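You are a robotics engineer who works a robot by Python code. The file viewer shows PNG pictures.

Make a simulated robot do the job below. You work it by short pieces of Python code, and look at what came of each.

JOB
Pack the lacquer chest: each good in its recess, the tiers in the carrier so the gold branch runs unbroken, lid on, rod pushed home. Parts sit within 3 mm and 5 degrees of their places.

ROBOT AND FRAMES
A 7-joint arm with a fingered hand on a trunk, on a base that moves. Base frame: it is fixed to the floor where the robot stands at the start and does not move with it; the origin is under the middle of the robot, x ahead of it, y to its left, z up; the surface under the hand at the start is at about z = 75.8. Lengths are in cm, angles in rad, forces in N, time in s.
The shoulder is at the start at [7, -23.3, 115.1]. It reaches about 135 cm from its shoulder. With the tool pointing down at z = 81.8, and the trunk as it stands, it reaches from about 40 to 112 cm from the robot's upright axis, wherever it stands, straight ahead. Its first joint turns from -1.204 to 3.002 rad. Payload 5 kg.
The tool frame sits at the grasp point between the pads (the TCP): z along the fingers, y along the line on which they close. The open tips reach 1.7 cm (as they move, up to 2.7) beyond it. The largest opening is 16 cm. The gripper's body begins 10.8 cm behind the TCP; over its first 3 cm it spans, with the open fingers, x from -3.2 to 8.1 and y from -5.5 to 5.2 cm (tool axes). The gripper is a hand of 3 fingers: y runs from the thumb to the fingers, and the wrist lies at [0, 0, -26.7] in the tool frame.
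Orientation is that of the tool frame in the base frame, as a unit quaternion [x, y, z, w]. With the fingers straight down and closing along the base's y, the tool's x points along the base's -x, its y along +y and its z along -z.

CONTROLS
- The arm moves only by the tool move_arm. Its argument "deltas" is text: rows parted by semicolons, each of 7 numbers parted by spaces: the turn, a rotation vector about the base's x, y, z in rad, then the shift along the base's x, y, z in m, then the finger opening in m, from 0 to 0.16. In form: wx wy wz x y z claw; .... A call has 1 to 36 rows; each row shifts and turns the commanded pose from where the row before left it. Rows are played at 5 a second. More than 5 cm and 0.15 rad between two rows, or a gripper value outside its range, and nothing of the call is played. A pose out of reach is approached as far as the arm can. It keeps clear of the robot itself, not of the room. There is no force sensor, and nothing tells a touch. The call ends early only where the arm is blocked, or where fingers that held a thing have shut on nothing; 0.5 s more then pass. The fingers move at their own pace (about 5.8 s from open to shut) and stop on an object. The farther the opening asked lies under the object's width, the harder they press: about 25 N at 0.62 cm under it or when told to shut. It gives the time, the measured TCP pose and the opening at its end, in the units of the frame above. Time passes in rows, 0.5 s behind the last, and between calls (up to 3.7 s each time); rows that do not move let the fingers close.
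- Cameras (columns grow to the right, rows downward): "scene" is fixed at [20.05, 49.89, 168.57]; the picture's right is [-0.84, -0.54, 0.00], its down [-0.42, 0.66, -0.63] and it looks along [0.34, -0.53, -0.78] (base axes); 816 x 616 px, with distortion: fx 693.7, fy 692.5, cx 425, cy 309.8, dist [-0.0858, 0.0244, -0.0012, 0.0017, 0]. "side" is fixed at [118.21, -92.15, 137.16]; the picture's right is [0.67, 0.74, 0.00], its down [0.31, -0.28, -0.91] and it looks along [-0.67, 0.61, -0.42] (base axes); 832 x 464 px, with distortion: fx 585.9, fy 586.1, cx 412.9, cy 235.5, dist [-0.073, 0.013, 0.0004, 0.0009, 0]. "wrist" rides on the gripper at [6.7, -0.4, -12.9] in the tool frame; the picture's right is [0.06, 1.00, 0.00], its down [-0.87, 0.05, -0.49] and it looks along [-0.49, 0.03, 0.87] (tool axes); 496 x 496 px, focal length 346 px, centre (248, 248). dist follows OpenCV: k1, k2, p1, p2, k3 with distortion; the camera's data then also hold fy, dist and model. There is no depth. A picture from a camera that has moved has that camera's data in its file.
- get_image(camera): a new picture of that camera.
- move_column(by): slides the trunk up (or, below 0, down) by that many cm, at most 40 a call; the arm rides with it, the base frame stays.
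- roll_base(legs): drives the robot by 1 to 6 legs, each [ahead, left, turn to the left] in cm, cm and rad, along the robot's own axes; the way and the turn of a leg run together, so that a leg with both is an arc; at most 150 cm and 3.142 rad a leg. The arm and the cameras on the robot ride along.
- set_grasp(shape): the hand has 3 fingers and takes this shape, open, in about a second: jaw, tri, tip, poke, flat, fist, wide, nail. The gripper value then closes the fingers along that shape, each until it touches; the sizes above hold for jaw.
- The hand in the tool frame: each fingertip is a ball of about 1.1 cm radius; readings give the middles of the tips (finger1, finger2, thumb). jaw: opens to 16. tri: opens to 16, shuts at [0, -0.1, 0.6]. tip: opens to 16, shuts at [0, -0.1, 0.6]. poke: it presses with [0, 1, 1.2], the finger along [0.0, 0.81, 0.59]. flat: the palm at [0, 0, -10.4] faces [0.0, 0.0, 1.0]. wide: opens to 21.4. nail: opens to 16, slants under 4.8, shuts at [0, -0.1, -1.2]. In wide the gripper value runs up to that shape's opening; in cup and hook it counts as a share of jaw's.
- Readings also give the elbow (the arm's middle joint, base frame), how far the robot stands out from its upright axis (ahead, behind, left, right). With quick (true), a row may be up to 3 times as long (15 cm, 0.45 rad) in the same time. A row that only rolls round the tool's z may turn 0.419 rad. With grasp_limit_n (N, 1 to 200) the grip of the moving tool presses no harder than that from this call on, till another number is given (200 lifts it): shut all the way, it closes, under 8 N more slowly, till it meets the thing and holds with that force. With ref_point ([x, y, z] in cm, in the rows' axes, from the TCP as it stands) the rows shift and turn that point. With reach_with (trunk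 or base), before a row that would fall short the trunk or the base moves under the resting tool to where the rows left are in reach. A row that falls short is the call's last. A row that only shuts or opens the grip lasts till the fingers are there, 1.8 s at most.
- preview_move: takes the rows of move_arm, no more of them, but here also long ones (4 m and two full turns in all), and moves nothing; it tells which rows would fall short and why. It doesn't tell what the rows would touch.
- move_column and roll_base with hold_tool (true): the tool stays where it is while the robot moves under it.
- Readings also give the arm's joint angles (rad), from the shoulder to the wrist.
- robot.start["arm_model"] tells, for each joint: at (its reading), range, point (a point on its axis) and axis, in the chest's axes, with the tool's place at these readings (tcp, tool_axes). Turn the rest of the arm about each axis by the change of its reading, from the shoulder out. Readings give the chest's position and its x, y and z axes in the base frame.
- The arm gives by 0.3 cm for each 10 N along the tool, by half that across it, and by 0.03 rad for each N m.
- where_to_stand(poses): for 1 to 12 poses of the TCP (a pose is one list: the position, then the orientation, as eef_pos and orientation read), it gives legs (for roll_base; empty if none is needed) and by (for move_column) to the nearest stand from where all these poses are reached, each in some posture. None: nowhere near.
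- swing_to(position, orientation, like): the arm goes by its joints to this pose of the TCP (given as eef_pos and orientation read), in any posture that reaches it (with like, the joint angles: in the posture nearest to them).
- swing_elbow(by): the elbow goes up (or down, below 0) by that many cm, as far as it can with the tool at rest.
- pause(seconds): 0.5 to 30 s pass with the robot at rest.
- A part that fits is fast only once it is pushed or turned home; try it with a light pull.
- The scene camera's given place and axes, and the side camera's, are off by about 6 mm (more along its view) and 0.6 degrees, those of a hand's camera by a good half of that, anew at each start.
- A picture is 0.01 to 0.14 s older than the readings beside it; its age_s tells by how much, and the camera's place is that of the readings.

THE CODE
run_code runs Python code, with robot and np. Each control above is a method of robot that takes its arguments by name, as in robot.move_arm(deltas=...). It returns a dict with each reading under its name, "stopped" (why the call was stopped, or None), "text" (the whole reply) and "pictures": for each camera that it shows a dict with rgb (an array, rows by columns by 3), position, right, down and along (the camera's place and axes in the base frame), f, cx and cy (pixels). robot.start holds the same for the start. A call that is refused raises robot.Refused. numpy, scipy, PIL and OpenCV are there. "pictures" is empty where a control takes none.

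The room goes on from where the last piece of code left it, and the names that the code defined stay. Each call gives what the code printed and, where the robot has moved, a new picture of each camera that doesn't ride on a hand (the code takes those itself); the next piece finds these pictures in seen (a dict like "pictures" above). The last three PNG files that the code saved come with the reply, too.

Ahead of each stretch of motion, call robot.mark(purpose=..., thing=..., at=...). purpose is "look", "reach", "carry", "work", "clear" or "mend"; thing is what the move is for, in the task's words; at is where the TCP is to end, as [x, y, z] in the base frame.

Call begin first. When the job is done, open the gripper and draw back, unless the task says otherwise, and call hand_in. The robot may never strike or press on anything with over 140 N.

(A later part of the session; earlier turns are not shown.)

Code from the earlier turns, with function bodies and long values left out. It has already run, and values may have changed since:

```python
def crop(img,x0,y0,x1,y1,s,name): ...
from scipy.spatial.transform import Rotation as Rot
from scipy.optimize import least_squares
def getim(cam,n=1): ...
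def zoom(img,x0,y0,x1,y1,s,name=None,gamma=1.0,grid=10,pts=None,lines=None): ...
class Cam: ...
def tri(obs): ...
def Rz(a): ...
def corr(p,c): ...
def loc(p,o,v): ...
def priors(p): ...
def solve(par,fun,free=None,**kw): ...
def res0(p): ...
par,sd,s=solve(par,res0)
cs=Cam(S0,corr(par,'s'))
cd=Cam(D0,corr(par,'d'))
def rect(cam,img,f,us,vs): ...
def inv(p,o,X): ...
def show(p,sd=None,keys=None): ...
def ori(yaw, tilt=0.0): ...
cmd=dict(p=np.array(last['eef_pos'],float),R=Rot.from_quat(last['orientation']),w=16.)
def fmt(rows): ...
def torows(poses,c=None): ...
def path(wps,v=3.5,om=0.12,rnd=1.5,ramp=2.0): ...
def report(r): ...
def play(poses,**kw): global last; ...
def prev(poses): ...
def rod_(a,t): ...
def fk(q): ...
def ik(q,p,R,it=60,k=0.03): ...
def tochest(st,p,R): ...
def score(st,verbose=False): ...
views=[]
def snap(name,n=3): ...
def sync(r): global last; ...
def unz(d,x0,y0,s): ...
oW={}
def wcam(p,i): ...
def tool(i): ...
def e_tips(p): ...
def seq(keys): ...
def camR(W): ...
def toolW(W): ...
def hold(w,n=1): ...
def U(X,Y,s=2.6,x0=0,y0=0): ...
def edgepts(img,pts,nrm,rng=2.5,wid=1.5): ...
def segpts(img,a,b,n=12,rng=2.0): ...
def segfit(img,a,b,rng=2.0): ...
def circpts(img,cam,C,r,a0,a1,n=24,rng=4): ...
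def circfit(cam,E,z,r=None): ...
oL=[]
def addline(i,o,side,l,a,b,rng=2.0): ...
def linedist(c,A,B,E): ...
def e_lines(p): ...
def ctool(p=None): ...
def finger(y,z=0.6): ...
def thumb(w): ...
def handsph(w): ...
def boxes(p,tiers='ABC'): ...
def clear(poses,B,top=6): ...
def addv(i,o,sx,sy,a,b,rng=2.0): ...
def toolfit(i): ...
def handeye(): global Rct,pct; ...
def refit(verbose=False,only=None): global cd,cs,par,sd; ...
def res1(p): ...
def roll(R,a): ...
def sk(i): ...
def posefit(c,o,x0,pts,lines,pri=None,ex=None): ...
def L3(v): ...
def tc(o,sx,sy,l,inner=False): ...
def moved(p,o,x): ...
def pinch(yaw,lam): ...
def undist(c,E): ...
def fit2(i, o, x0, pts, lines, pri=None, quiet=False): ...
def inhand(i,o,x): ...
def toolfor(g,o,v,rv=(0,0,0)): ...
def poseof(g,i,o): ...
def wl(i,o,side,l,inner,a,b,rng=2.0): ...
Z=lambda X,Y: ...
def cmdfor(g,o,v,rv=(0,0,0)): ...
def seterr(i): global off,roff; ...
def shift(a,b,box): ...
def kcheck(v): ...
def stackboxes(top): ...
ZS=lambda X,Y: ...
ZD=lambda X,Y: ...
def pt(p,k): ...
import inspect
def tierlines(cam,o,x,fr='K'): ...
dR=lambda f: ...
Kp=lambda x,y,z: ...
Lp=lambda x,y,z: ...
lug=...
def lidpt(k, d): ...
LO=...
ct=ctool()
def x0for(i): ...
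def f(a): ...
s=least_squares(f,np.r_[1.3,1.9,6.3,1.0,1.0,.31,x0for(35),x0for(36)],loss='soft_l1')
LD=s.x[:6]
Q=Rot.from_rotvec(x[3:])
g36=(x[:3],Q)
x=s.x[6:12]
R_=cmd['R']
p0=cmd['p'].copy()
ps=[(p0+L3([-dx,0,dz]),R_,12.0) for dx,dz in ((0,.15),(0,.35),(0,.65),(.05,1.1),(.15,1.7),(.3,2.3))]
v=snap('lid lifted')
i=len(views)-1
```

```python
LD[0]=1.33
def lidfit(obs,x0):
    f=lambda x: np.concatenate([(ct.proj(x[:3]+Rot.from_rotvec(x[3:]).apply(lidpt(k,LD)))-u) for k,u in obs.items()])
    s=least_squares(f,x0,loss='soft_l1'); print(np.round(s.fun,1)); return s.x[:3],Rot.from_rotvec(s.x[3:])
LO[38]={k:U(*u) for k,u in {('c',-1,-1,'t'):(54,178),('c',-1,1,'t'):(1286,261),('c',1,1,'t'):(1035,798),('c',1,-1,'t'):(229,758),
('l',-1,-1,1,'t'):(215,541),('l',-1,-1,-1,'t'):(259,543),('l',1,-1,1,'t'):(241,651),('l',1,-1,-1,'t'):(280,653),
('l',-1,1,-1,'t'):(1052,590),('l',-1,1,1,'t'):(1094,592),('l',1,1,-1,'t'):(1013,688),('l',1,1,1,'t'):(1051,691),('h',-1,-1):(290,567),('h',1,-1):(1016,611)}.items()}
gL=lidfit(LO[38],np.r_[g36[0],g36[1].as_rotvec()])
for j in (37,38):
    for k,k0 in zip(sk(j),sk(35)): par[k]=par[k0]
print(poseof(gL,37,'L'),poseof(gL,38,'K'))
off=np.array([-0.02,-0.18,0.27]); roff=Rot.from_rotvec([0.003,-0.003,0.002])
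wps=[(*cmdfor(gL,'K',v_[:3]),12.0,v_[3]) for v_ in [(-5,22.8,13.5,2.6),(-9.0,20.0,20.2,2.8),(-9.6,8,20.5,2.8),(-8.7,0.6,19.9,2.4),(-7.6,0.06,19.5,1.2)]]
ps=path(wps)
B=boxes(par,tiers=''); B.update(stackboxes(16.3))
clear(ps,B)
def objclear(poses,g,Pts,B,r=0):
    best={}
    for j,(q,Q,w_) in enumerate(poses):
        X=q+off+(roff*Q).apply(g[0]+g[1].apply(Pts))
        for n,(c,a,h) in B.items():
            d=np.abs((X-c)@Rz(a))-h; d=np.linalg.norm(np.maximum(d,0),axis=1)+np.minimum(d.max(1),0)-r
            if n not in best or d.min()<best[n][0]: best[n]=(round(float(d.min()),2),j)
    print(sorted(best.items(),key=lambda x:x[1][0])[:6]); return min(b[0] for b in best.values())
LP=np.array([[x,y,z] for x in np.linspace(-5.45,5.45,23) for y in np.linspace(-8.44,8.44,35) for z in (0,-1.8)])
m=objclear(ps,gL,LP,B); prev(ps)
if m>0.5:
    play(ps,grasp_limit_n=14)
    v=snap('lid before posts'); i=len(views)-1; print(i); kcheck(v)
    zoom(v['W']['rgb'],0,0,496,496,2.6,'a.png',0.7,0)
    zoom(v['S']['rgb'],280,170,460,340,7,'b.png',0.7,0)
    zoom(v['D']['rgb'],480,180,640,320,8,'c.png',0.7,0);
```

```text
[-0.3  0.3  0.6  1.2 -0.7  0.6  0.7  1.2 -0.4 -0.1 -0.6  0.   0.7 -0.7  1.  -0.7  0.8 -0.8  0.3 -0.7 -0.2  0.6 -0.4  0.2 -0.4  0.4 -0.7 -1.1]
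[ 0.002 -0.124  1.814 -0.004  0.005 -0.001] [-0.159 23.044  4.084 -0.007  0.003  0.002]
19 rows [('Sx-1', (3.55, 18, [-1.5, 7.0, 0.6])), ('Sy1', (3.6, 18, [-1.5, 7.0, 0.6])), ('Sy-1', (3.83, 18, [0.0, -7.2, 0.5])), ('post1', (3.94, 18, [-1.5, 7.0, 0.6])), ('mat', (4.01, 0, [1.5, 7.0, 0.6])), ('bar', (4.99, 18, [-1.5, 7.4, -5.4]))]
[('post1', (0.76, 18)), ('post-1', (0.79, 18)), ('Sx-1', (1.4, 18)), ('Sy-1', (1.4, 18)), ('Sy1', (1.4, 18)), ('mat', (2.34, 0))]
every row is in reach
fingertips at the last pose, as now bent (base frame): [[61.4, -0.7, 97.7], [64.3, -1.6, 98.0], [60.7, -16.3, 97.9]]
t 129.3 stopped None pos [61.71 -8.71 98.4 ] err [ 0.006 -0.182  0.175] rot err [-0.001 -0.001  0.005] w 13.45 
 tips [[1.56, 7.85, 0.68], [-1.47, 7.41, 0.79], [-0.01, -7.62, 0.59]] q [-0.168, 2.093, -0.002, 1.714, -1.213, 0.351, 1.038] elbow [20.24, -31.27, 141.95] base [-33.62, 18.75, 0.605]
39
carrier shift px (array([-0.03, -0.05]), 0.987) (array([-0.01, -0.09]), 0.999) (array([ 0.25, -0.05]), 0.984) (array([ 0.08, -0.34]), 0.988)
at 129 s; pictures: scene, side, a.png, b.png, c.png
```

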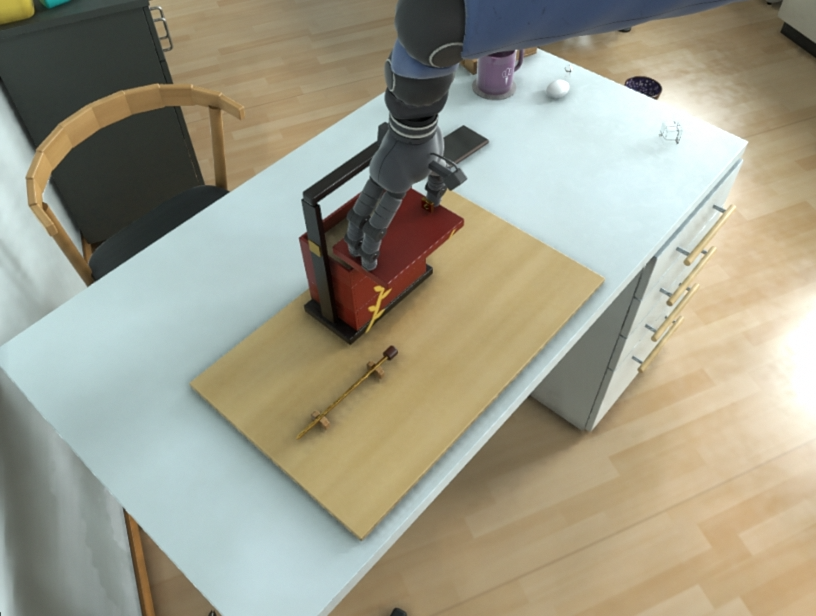

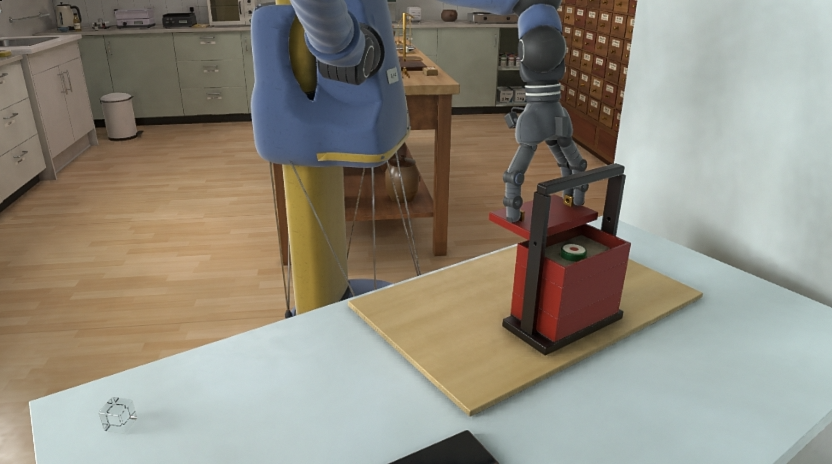

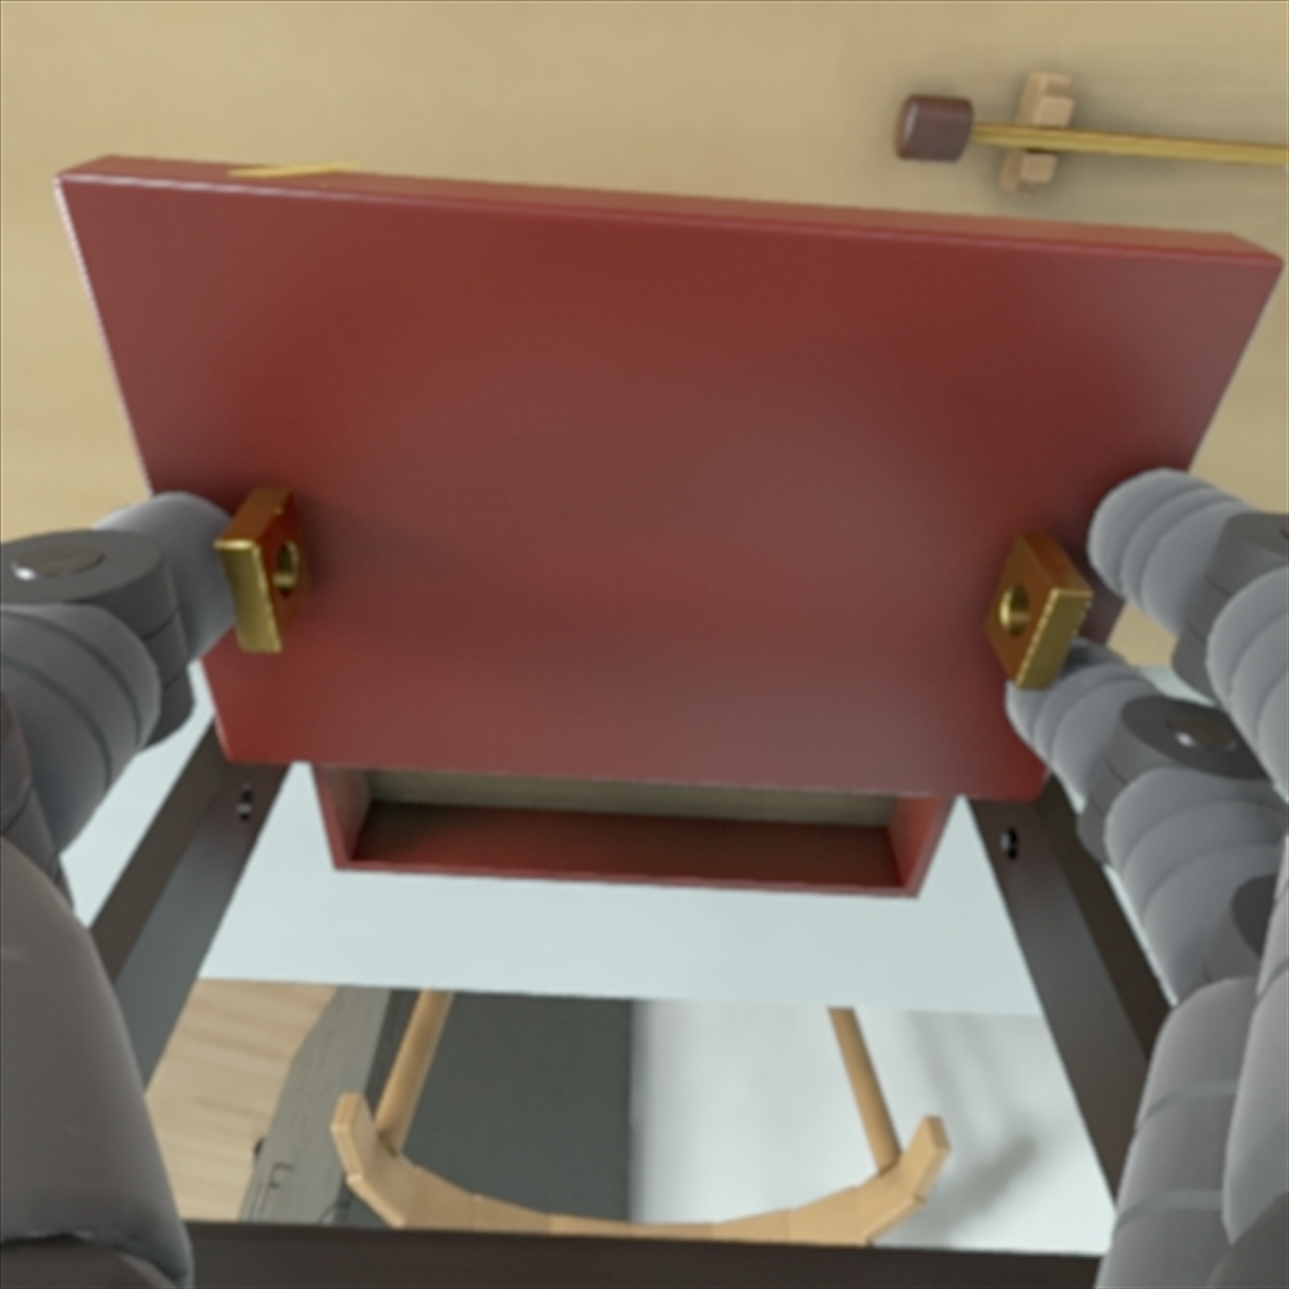

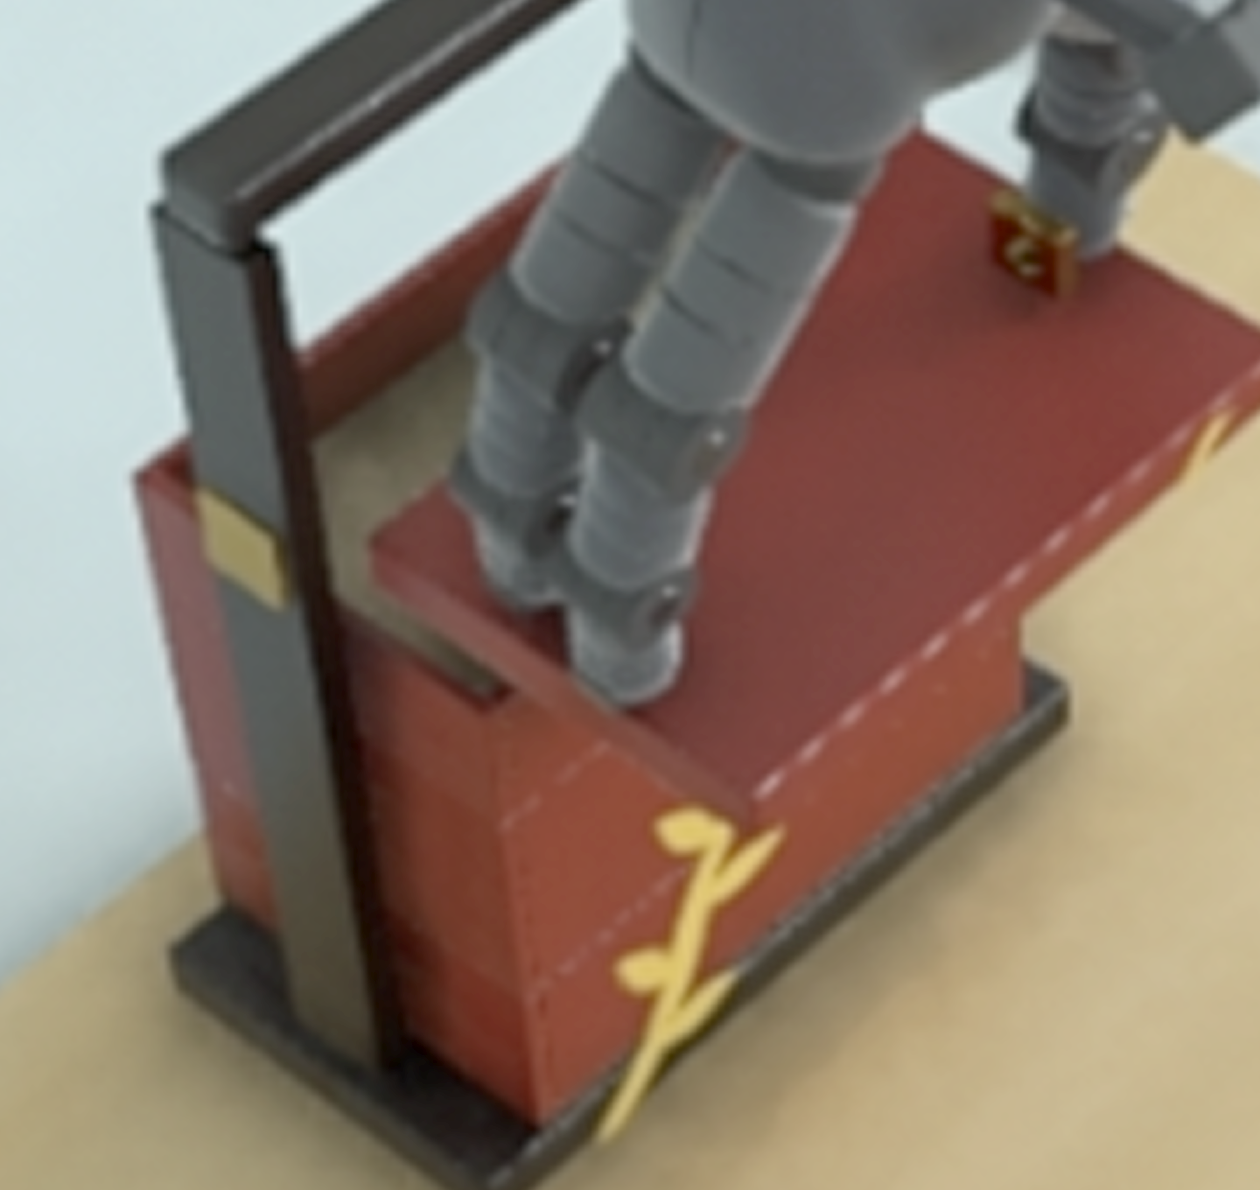

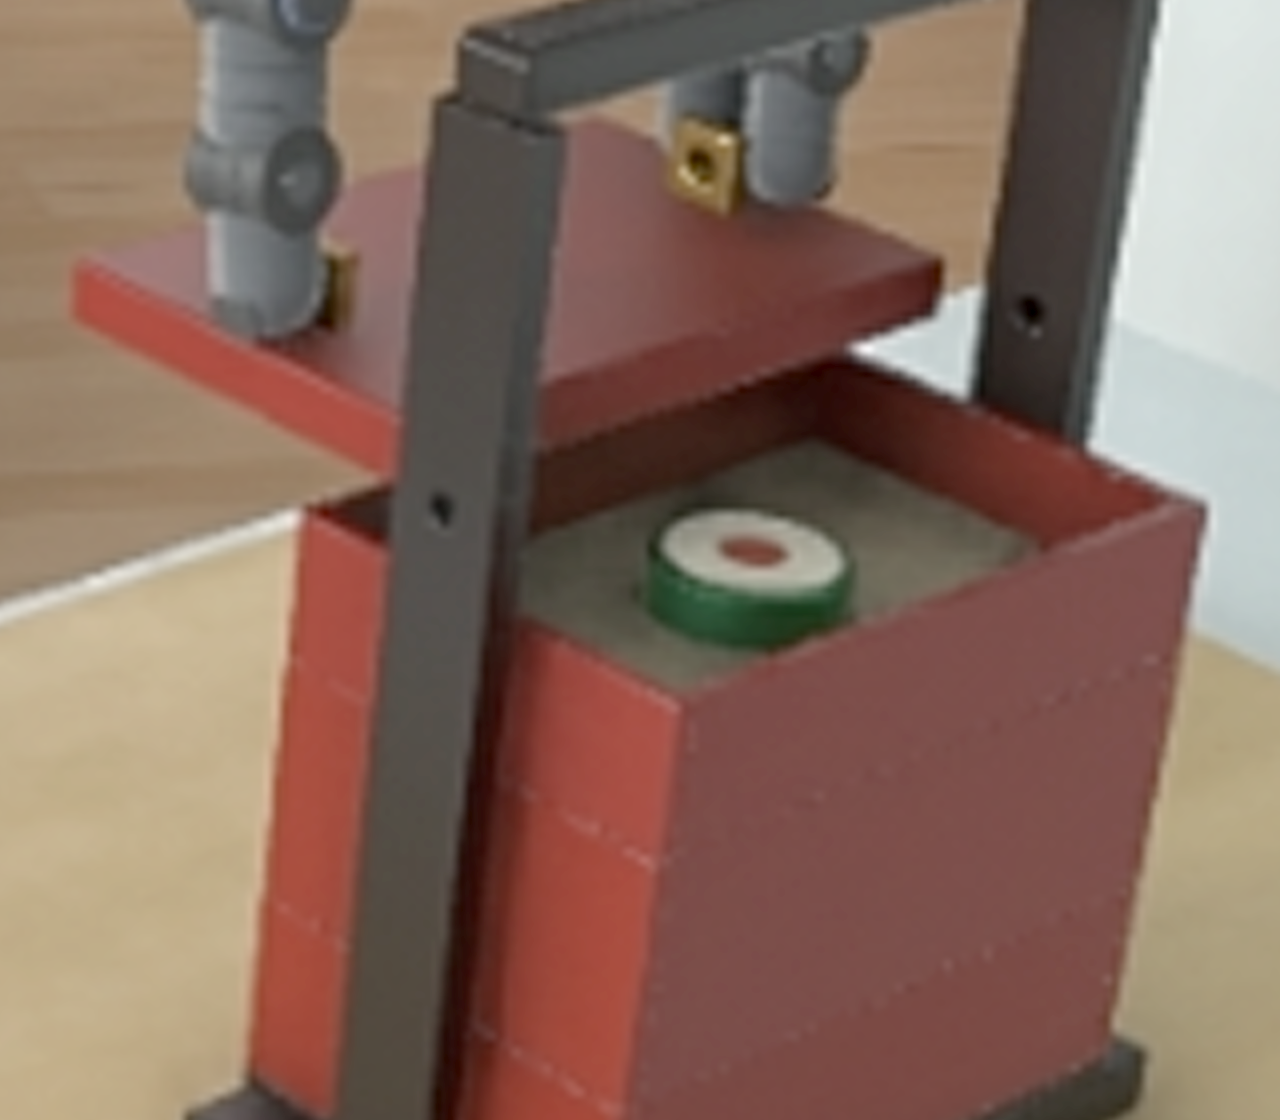

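```python
i=39; v=views[i]; img=v['W']['rgb']
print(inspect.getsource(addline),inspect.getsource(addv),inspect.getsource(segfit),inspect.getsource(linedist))
_pt5=pt
par.update(SC_x=0.09,SC_y=0.03,SC_z=16.22,SC_a=0.)
def pt(p,k):
    o,sx,sy,l=k
    if o=='SC':
        x,y=sx*p['W']/2,sy*p['Ln']/2; a=p['SC_a']
        return loc(p,'K',[p['SC_x']+x-a*y,p['SC_y']+y+a*x,p['SC_z']-(0 if l=='t' else p['hC'])])
    return _pt5(p,k)
for k in sk(i): par.setdefault(k,0.)
w=wcam(par,i)
L_=[(w.proj(pt(par,('SC',1,s,'t'))),w.proj(pt(par,('SC',-1,s,'t')))) for s in(-1,1)]+[(w.proj(pt(par,('SC',1,-1,'t'))),w.proj(pt(par,('SC',1,1,'t'))))]
for s in(-1,1):
    for xx,yy in((1.385,8.814),(-1.385,8.814),(-1.385,9.734)): L_.append((w.proj(Kp(xx,s*yy,17)),w.proj(Kp(xx,s*yy,27))))
zoom(img,20,270,180,420,8,'a.png',0.6,10,lines=L_,pts=[w.proj(Kp(0,s*8.814,18.5)) for s in(-1,1)])
zoom(img,320,280,480,430,8,'b.png',0.6,10,lines=L_,pts=[w.proj(Kp(0,s*8.814,18.5)) for s in(-1,1)]);
```

```text
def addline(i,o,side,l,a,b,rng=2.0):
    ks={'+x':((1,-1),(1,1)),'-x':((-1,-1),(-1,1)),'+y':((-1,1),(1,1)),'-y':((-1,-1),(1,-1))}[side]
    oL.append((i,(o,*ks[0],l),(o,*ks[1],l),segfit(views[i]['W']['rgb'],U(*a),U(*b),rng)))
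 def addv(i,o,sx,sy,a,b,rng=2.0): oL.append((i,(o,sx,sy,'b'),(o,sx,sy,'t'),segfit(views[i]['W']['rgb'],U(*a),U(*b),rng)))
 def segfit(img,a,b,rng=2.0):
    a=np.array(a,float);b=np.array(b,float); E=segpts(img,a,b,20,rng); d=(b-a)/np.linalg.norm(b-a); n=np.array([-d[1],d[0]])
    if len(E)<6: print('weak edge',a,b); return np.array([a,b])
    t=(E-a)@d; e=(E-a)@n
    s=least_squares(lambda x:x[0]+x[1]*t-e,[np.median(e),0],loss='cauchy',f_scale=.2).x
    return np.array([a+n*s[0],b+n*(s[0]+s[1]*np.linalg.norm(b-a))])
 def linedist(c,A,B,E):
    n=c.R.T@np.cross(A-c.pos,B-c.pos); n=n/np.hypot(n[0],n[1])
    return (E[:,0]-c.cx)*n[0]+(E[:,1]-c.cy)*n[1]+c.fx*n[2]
at 129 s; pictures: a.png, b.png
```

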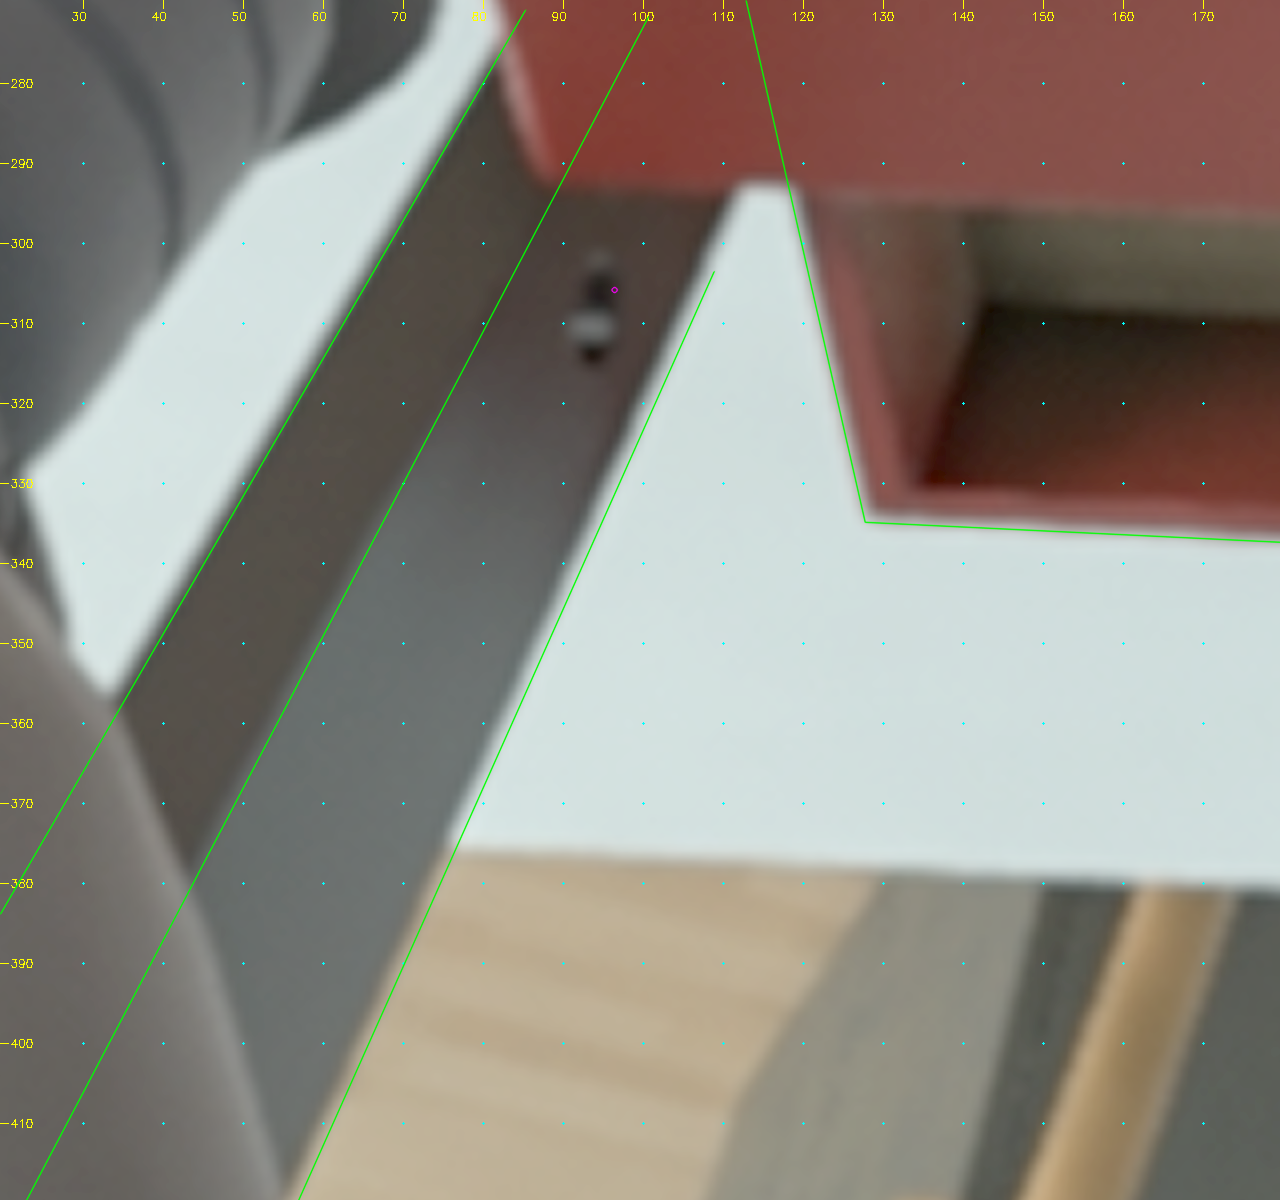

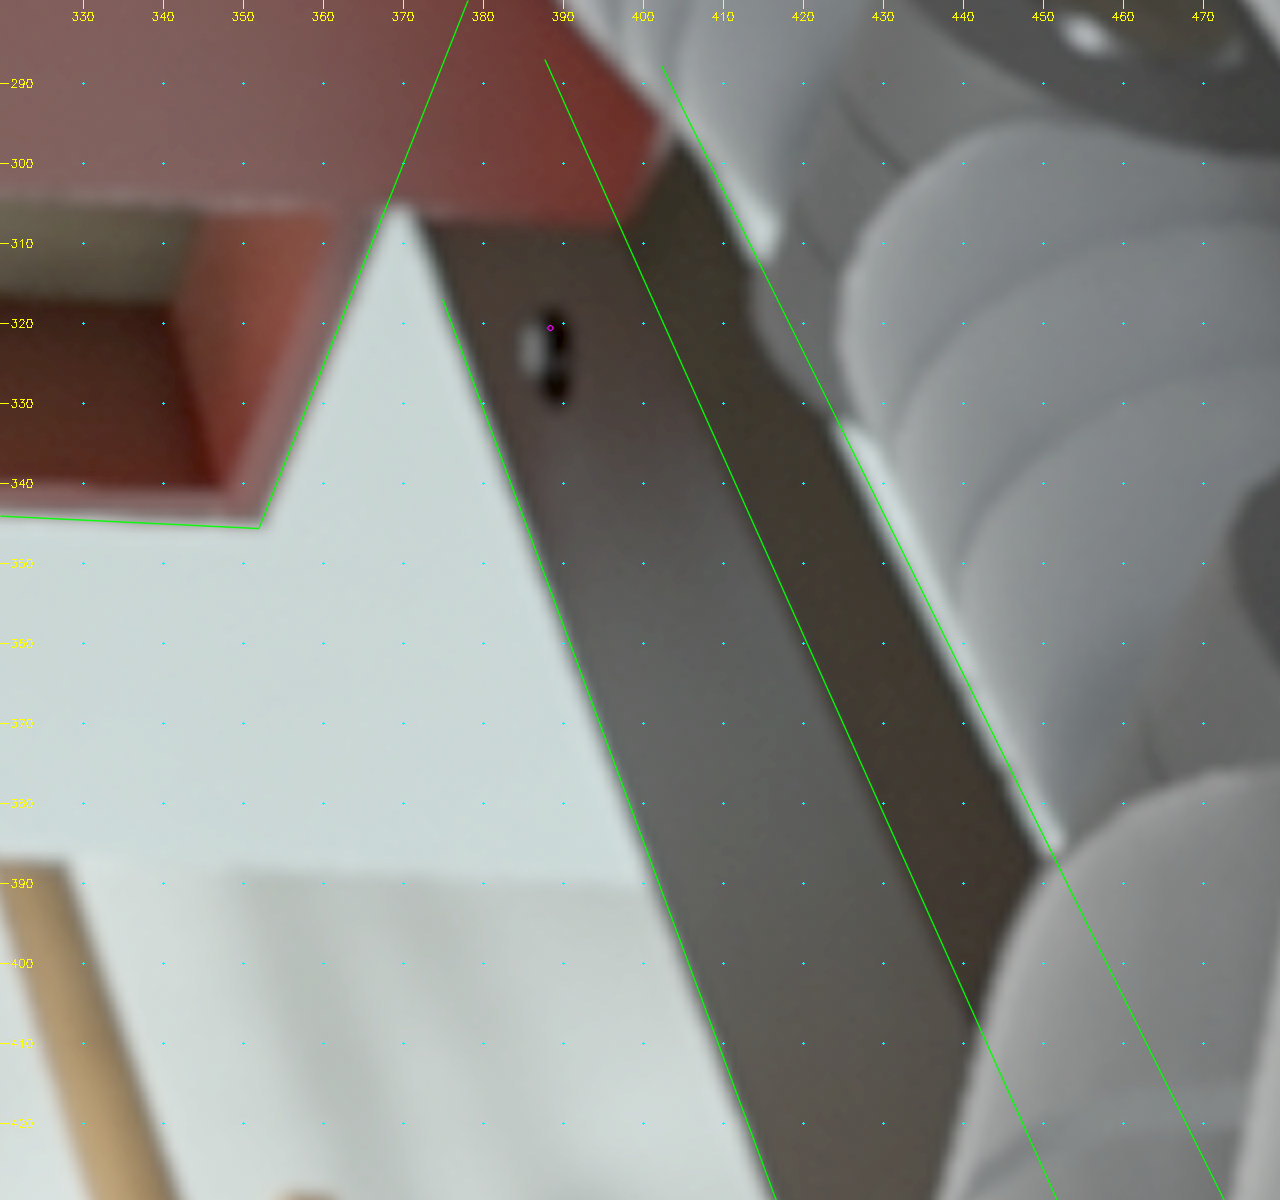

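```python
addline(i,'SC','+x','t',(345,869),(905,896)); addline(i,'SC','-y','t',(312,772),(331,860)); addline(i,'SC','+y','t',(953,803),(922,888))
addv(i,'Pi',1,-1,(287,775),(203,970)); addv(i,'Pi',1,1,(972,808),(1108,1210)); addv(i,'Po',-1,-1,(210,728),(95,922)); addv(i,'Po',-1,1,(1108,875),(1165,990))
def localfit(i,extra={}):
    ks=sk(i)+list(extra)
    def f(x):
        p=dict(par); p.update(zip(ks,x)); c=wcam(p,i); r=[]
        for k,u in oW.get(i,{}).items(): r+=list((c.proj(pt(p,k))-u)/0.6)
        for j,a,b,E in oL:
            if j==i: r+=list(linedist(c,pt(p,a),pt(p,b),E)/0.4)
        r+=list((x[:6]-[-.02,0,.04,0,0,0])/np.array([.07,.07,.07,.0012,.0012,.0012]))
        r+=[(p[k]-m)/s_ for k,(m,s_) in extra.items()]
        return r
    s=least_squares(f,[par.get(k,0.) for k in ks],loss='soft_l1',f_scale=2); par.update(zip(ks,s.x)); print(dict(zip(ks,np.round(s.x,4).tolist())),np.round(s.fun,1))
localfit(39,dict(SC_x=(0.09,.05),SC_y=(0.03,.06),SC_z=(16.22,.06),SC_a=(0,.004)))
w=wcam(par,39)
print('lid',poseof(gL,39,'K'))
def onplane(c,uv,o,ax,val):
    a=inv(par,o,c.pos); d=inv(par,o,c.pos+c.ray(np.array(uv,float)))-a; return a+d*(val-a[ax])/d[ax]
print('holes',onplane(w,(93.9,308.0),'K',1,-8.814),onplane(w,(388.2,324.2),'K',1,8.814), onplane(cd,(535.0,243.2),'K',1,-9.734), onplane(cd,(608.5,218.3),'K',1,8.814), onplane(wcam(par,33),U(312,1062),'K',1,8.814))
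# lid in the fixed cameras
x=poseof(gL,39,'K'); T=lambda q: Kp(*(x[:3]+Rot.from_rotvec(x[3:]).apply(q)))
for k,u in {('c',-1,-1,'t'):(74,263),('c',-1,-1,'b'):(70,319),('c',1,1,'t'):(943,262),('c',1,1,'b'):(937,315)}.items(): print(k,cd.proj(T(lidpt(k,LD)))-U(*u,8,480,180))
for k,u in {(-1,-1,'t'):(302,510),(1,-1,'t'):(682,707),(1,1,'t'):(1207,506)}.items(): print(k,cd.proj(pt(par,('SC',*k)))-U(*u,8,480,180))
print(shift(views[38]['W']['rgb'],img,(75,180,130,255)),shift(views[38]['W']['rgb'],img,(370,200,420,260)))
```

```text
{'v39_0': 0.0534, 'v39_1': 0.0078, 'v39_2': 0.0281, 'v39_3': -0.0004, 'v39_4': -0.0001, 'v39_5': -0.0007, 'SC_x': 0.0791, 'SC_y': 0.108, 'SC_z': 16.2097, 'SC_a': 0.0004} [-0.2  0.  -0.  -0.2 -0.2 -0.2  0.6 -0.3 -1.   0.5 -0.2  0.4  0.   0.5  1.   0.1 -0.2 -0.3 -0.1 -0.6 -0.2  1.3 -0.2  0.1]
lid [-7.478 -0.011 19.393 -0.005  0.003  0.001]
holes [-0.01  -8.814 18.713] [ 0.095  8.814 18.713] [-0.01  -9.734 18.764] [-0.001  8.814 18.824] [ 0.037  8.814 18.643]
('c', -1, -1, 't') [ 0.316 -0.078]
('c', -1, -1, 'b') [ 0.344 -0.292]
('c', 1, 1, 't') [1.135 0.159]
('c', 1, 1, 'b') [0.862 0.244]
(-1, -1, 't') [-0.025  0.165]
(1, -1, 't') [-0.221  0.071]
(1, 1, 't') [ 0.251 -0.112]
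(array([-0.02, -0.03]), 0.935) (array([-0.32, -0.16]), 0.893)
at 129 s; pictures: none, as the robot has not moved
```

```python
seterr(39); print(off,roff.as_rotvec())
off[2]=0.22
wps=[(*cmdfor(gL,'K',v_[:3],(0,v_[3],0)),12.0) for v_ in [(-6.7,0.09,19.25,0.01),(-3.9,0.10,18.5,0.058)]]
ps=path(wps,v=1.0)
clear([(a,b,13.6) for a,b,c in ps],B); objclear(ps,gL,LP,boxes(par,tiers=''))
play(ps,grasp_limit_n=14)
v=snap('lid over rim'); i=len(views)-1; print(i); kcheck(v)
zoom(v['W']['rgb'],0,0,496,496,2.6,'a.png',0.7,0)
zoom(v['S']['rgb'],280,170,460,340,7,'b.png',0.7,0)
zoom(v['D']['rgb'],480,150,640,300,8,'c.png',0.7,0);
```

```text
[ 0.099 -0.259  0.164] [-0.001  0.001  0.003]
7 rows [('post1', (0.16, 6, [-1.5, 7.8, 0.6])), ('bar', (1.07, 6, [-1.5, 6.8, -6.7])), ('post-1', (1.71, 6, [0.0, -8.0, 0.5])), ('Sy-1', (2.18, 6, [0.0, -8.0, 0.5])), ('Sx-1', (2.23, 6, [1.5, 7.8, 0.6])), ('Sy1', (2.23, 6, [1.5, 7.8, 0.6]))]
[('post1', (0.09, 6)), ('post-1', (0.26, 1)), ('bar', (8.07, 0)), ('Kbase', (14.89, 6)), ('mat', (16.39, 6))]
t 131.0 stopped None pos [65.3  -9.13 97.52] err [-0.066 -0.19   0.238] rot err [-0.002 -0.009 -0.003] w 13.45 
 tips [[1.56, 7.85, 0.68], [-1.47, 7.41, 0.79], [-0.01, -7.62, 0.59]] q [-0.298, 2.122, 0.045, 1.581, -1.189, 0.436, 0.983] elbow [23.03, -28.33, 142.29] base [-33.62, 18.75, 0.606]
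40
carrier shift px (array([-0.31,  0.12]), 0.871) (array([-0.06, -0.08]), 0.998) (array([ 0.28, -0.05]), 0.983) (array([ 0.08, -0.34]), 0.988)
at 131 s; pictures: scene, side, a.png, b.png, c.png
```

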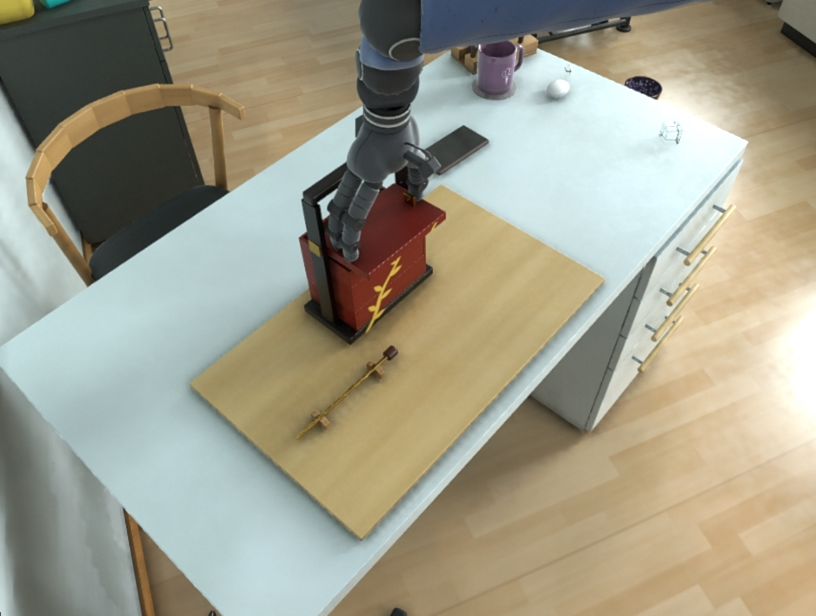

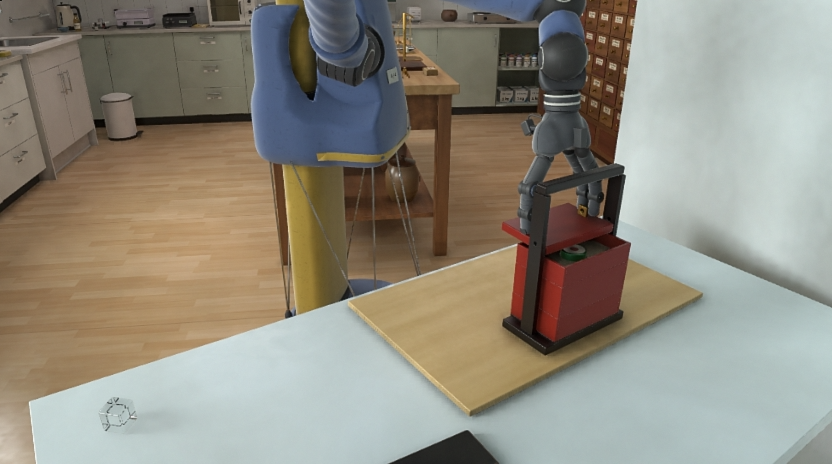

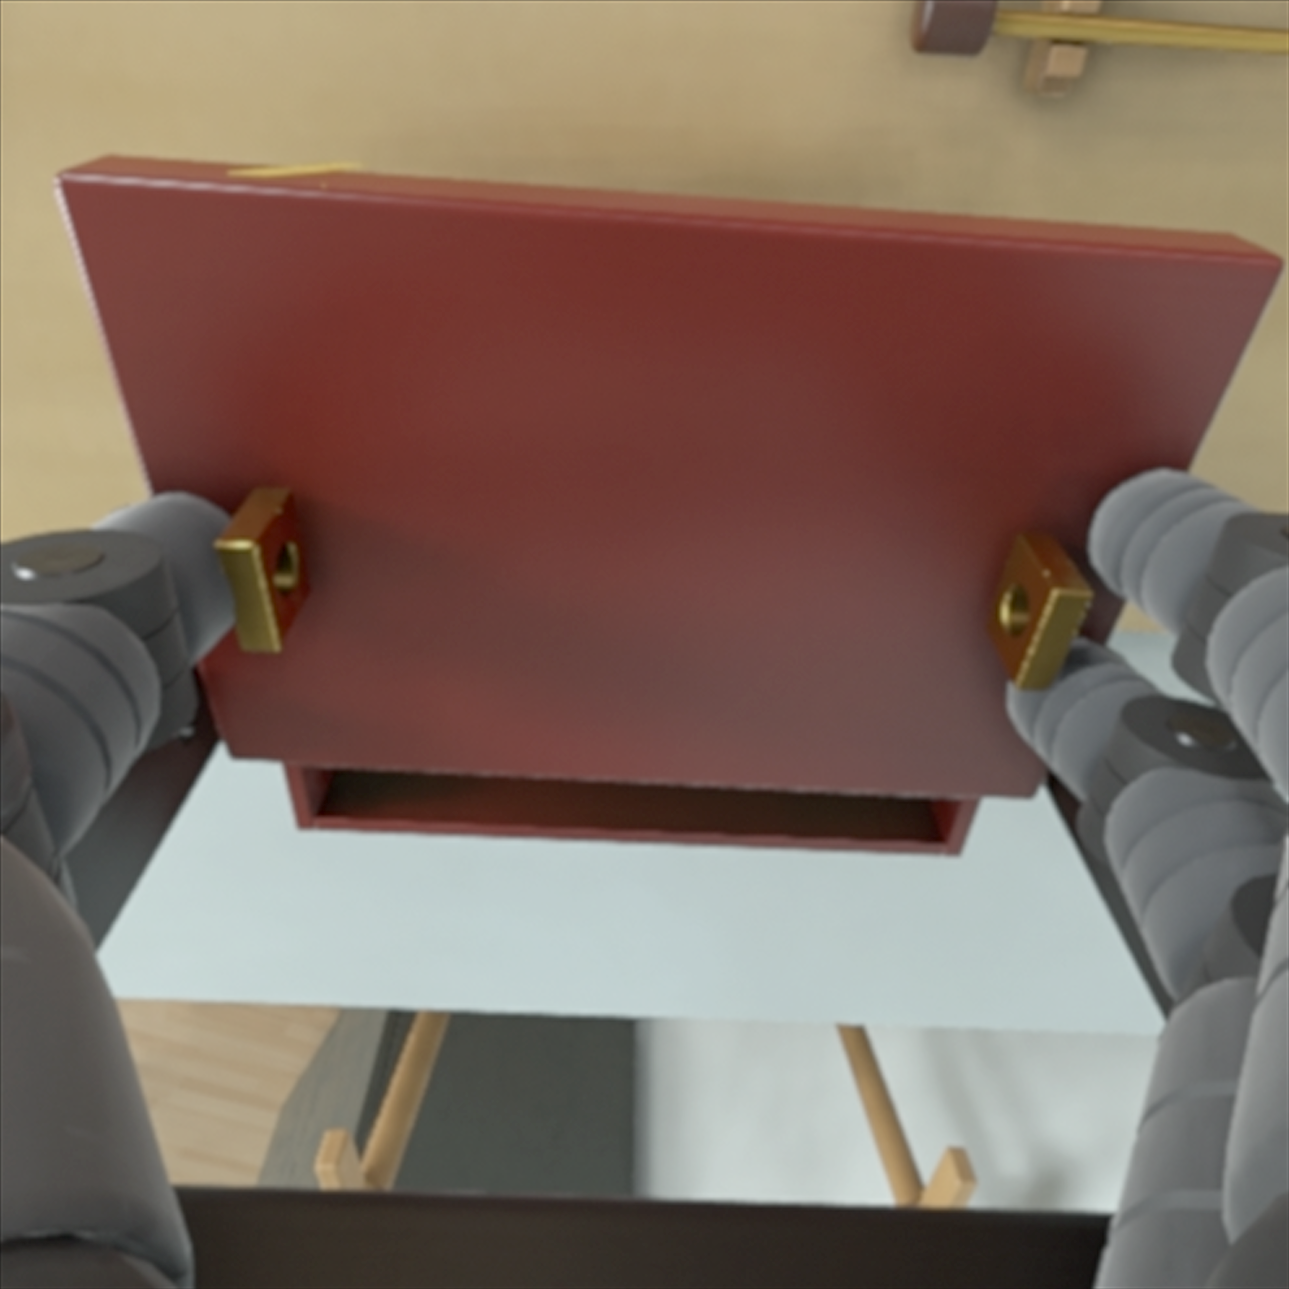

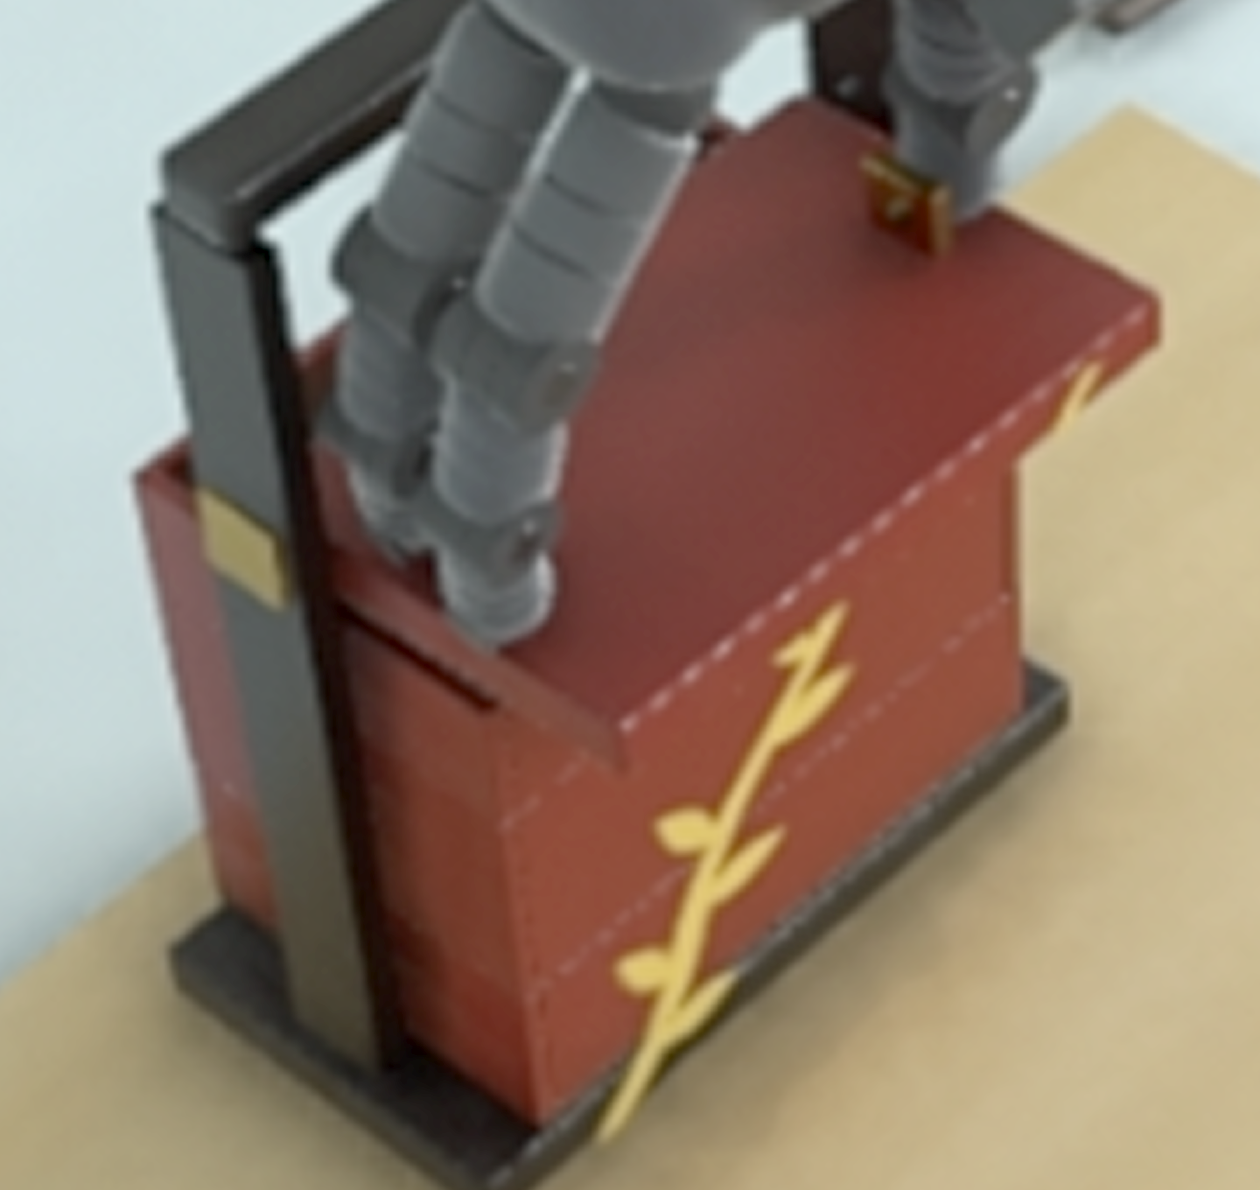

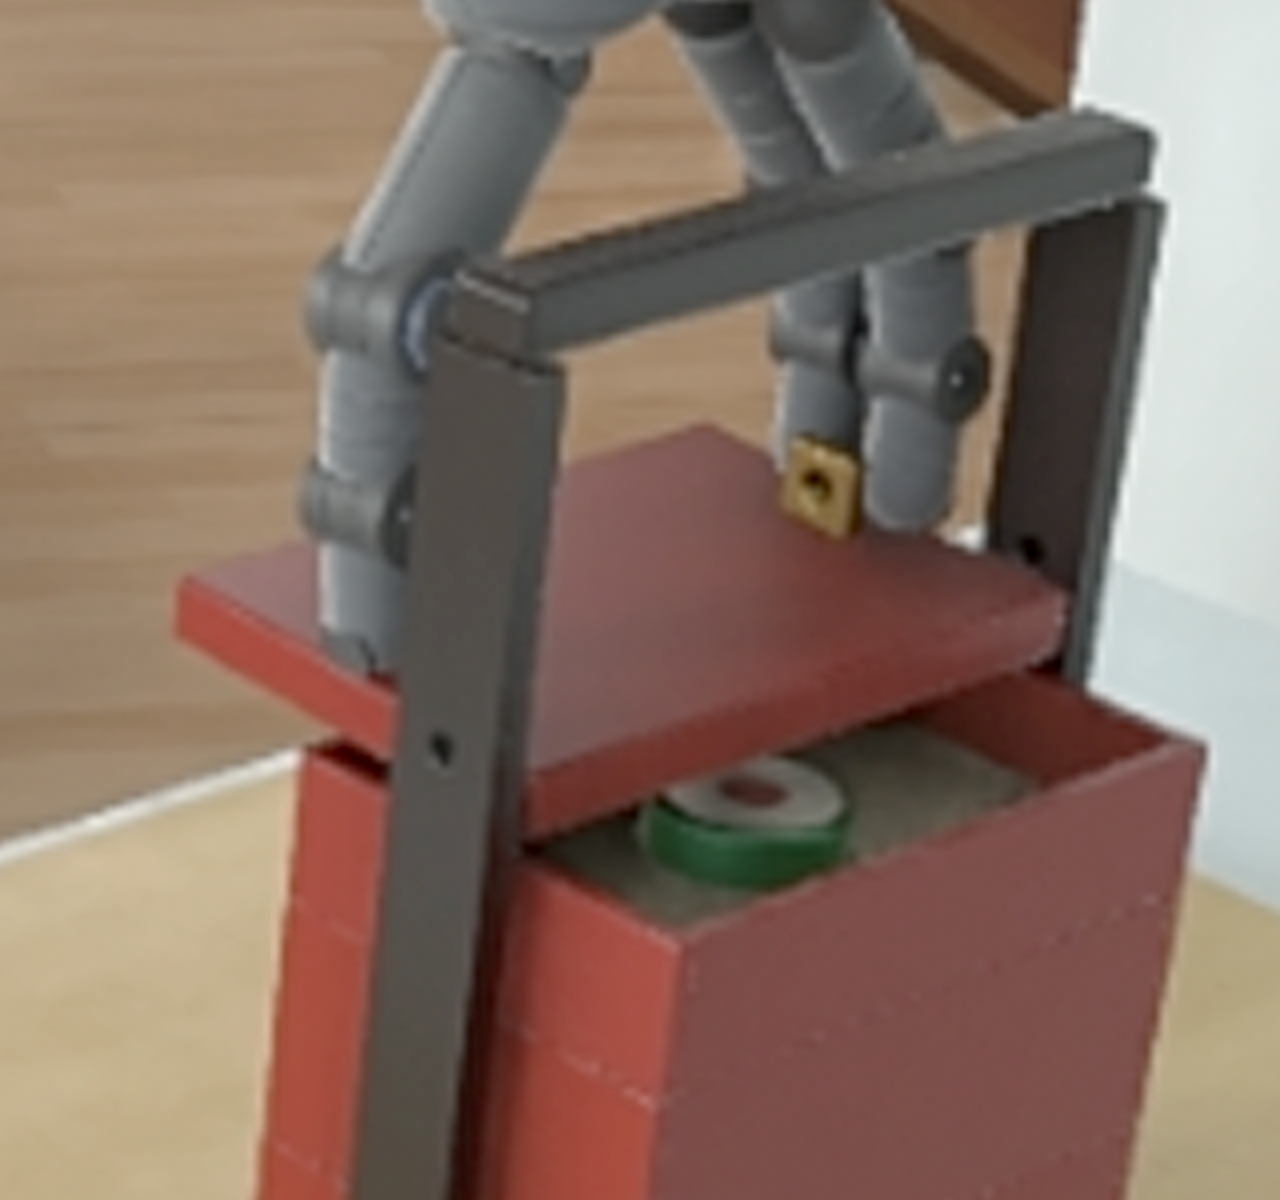

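```python
i=40
addline(i,'SC','+x','t',(310,828),(950,855)); addline(i,'SC','-y','t',(284,767),(297,822)); addline(i,'SC','+y','t',(978,802),(962,849))
addv(i,'Pi',1,-1,(215,750),(102,942)); addv(i,'Pi',1,1,(1048,792),(1162,1012))
oW[i]=unz({('SC',1,-1,'t'):(298,828),('SC',1,1,'t'):(960,856)},0,0,2.6)
localfit(40); x=poseof(gL,40,'K'); print(x)
T=lambda q: Kp(*(x[:3]+Rot.from_rotvec(x[3:]).apply(q)))
for k,u in {('c',-1,-1,'t'):(178,579),('c',-1,-1,'b'):(173,635),('c',1,1,'t'):(1068,596),('c',1,1,'b'):(1062,648),('c',-1,1,'t'):(706,421)}.items(): print(k,cd.proj(T(lidpt(k,LD)))-U(*u,8,480,150))
for k,u in {('c',-1,-1,'t'):(1162,297),('c',-1,-1,'b'):(1162,342),('c',-1,1,'t'):(620,728),('c',-1,1,'b'):(623,772),('c',1,-1,'t'):(809,94)}.items(): print(k,cs.proj(T(lidpt(k,LD)))-U(*u,7,280,170))
print(cs.proj(pt(par,('SC',-1,1,'t')))-U(495,713,7,280,170),cs.proj(pt(par,('SC',1,1,'t')))-U(133,474,7,280,170))
print(inv(par,'K',toolfit(40)[0]), inv(par,'K',cmd['p']))
```

```text
{'v40_0': -0.0469, 'v40_1': -0.0197, 'v40_2': -0.0289, 'v40_3': -0.0003, 'v40_4': 0.0005, 'v40_5': 0.0011} [-0.2  0.3  0.   0.1  0.3 -0.2  0.6  0.4  0.4  0.5  0.4 -1.6 -0.6  0.  -0.4 -0.3 -1.  -0.3  0.4  0.9]
[-3.993  0.111 18.523 -0.002  0.049 -0.008]
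('c', -1, -1, 't') [ 0.59  -0.202]
('c', -1, -1, 'b') [ 0.448 -0.454]
('c', 1, 1, 't') [0.681 0.378]
('c', 1, 1, 'b') [0.048 0.529]
('c', -1, 1, 't') [0.622 0.568]
('c', -1, -1, 't') [-0.331 -0.455]
('c', -1, -1, 'b') [-0.205 -0.374]
('c', -1, 1, 't') [-0.74  0.8 ]
('c', -1, 1, 'b') [-0.234  0.914]
('c', 1, -1, 't') [-2.204 -0.306]
[-1.32   0.889] [-0.218  0.059]
[-4.078  0.115 20.459] [-4.102  0.343 20.217]
at 131 s; pictures: none, as the robot has not moved
```

```python
p0=cmd['p'].copy(); R0c=cmd['R']
dR=lambda f:Rot.from_rotvec(L3([0.001*f,0.012*f,0.006*f]))*R0c
ps=[(p0+L3([0.03*f,0.0*f,-0.62*f]),dR(f),12.0) for f in (0.35,0.7,1.0)]
play(ps,grasp_limit_n=14)
v=snap('lid on rim'); i=len(views)-1; print(i); kcheck(v)
zoom(v['W']['rgb'],0,0,496,496,2.6,'a.png',0.7,0)
zoom(v['S']['rgb'],280,170,460,340,7,'b.png',0.7,0)
zoom(v['D']['rgb'],490,190,640,300,9,'c.png',0.7,0);
```

```text
t 131.8 stopped None pos [65.34 -9.16 97.1 ] err [-0.056 -0.216  0.438] rot err [-0.006 -0.005 -0.001] w 13.45 
 tips [[1.56, 7.85, 0.68], [-1.47, 7.41, 0.79], [-0.01, -7.62, 0.59]] q [-0.319, 2.126, 0.049, 1.567, -1.187, 0.454, 0.967] elbow [23.48, -28.07, 142.17] base [-33.62, 18.75, 0.606]
41
carrier shift px (array([-0.27,  0.09]), 0.874) (array([-0.05, -0.06]), 0.998) (array([ 0.28, -0.05]), 0.984) (array([ 0.05, -0.32]), 0.988)
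at 132 s; pictures: scene, side, a.png, b.png, c.png
```

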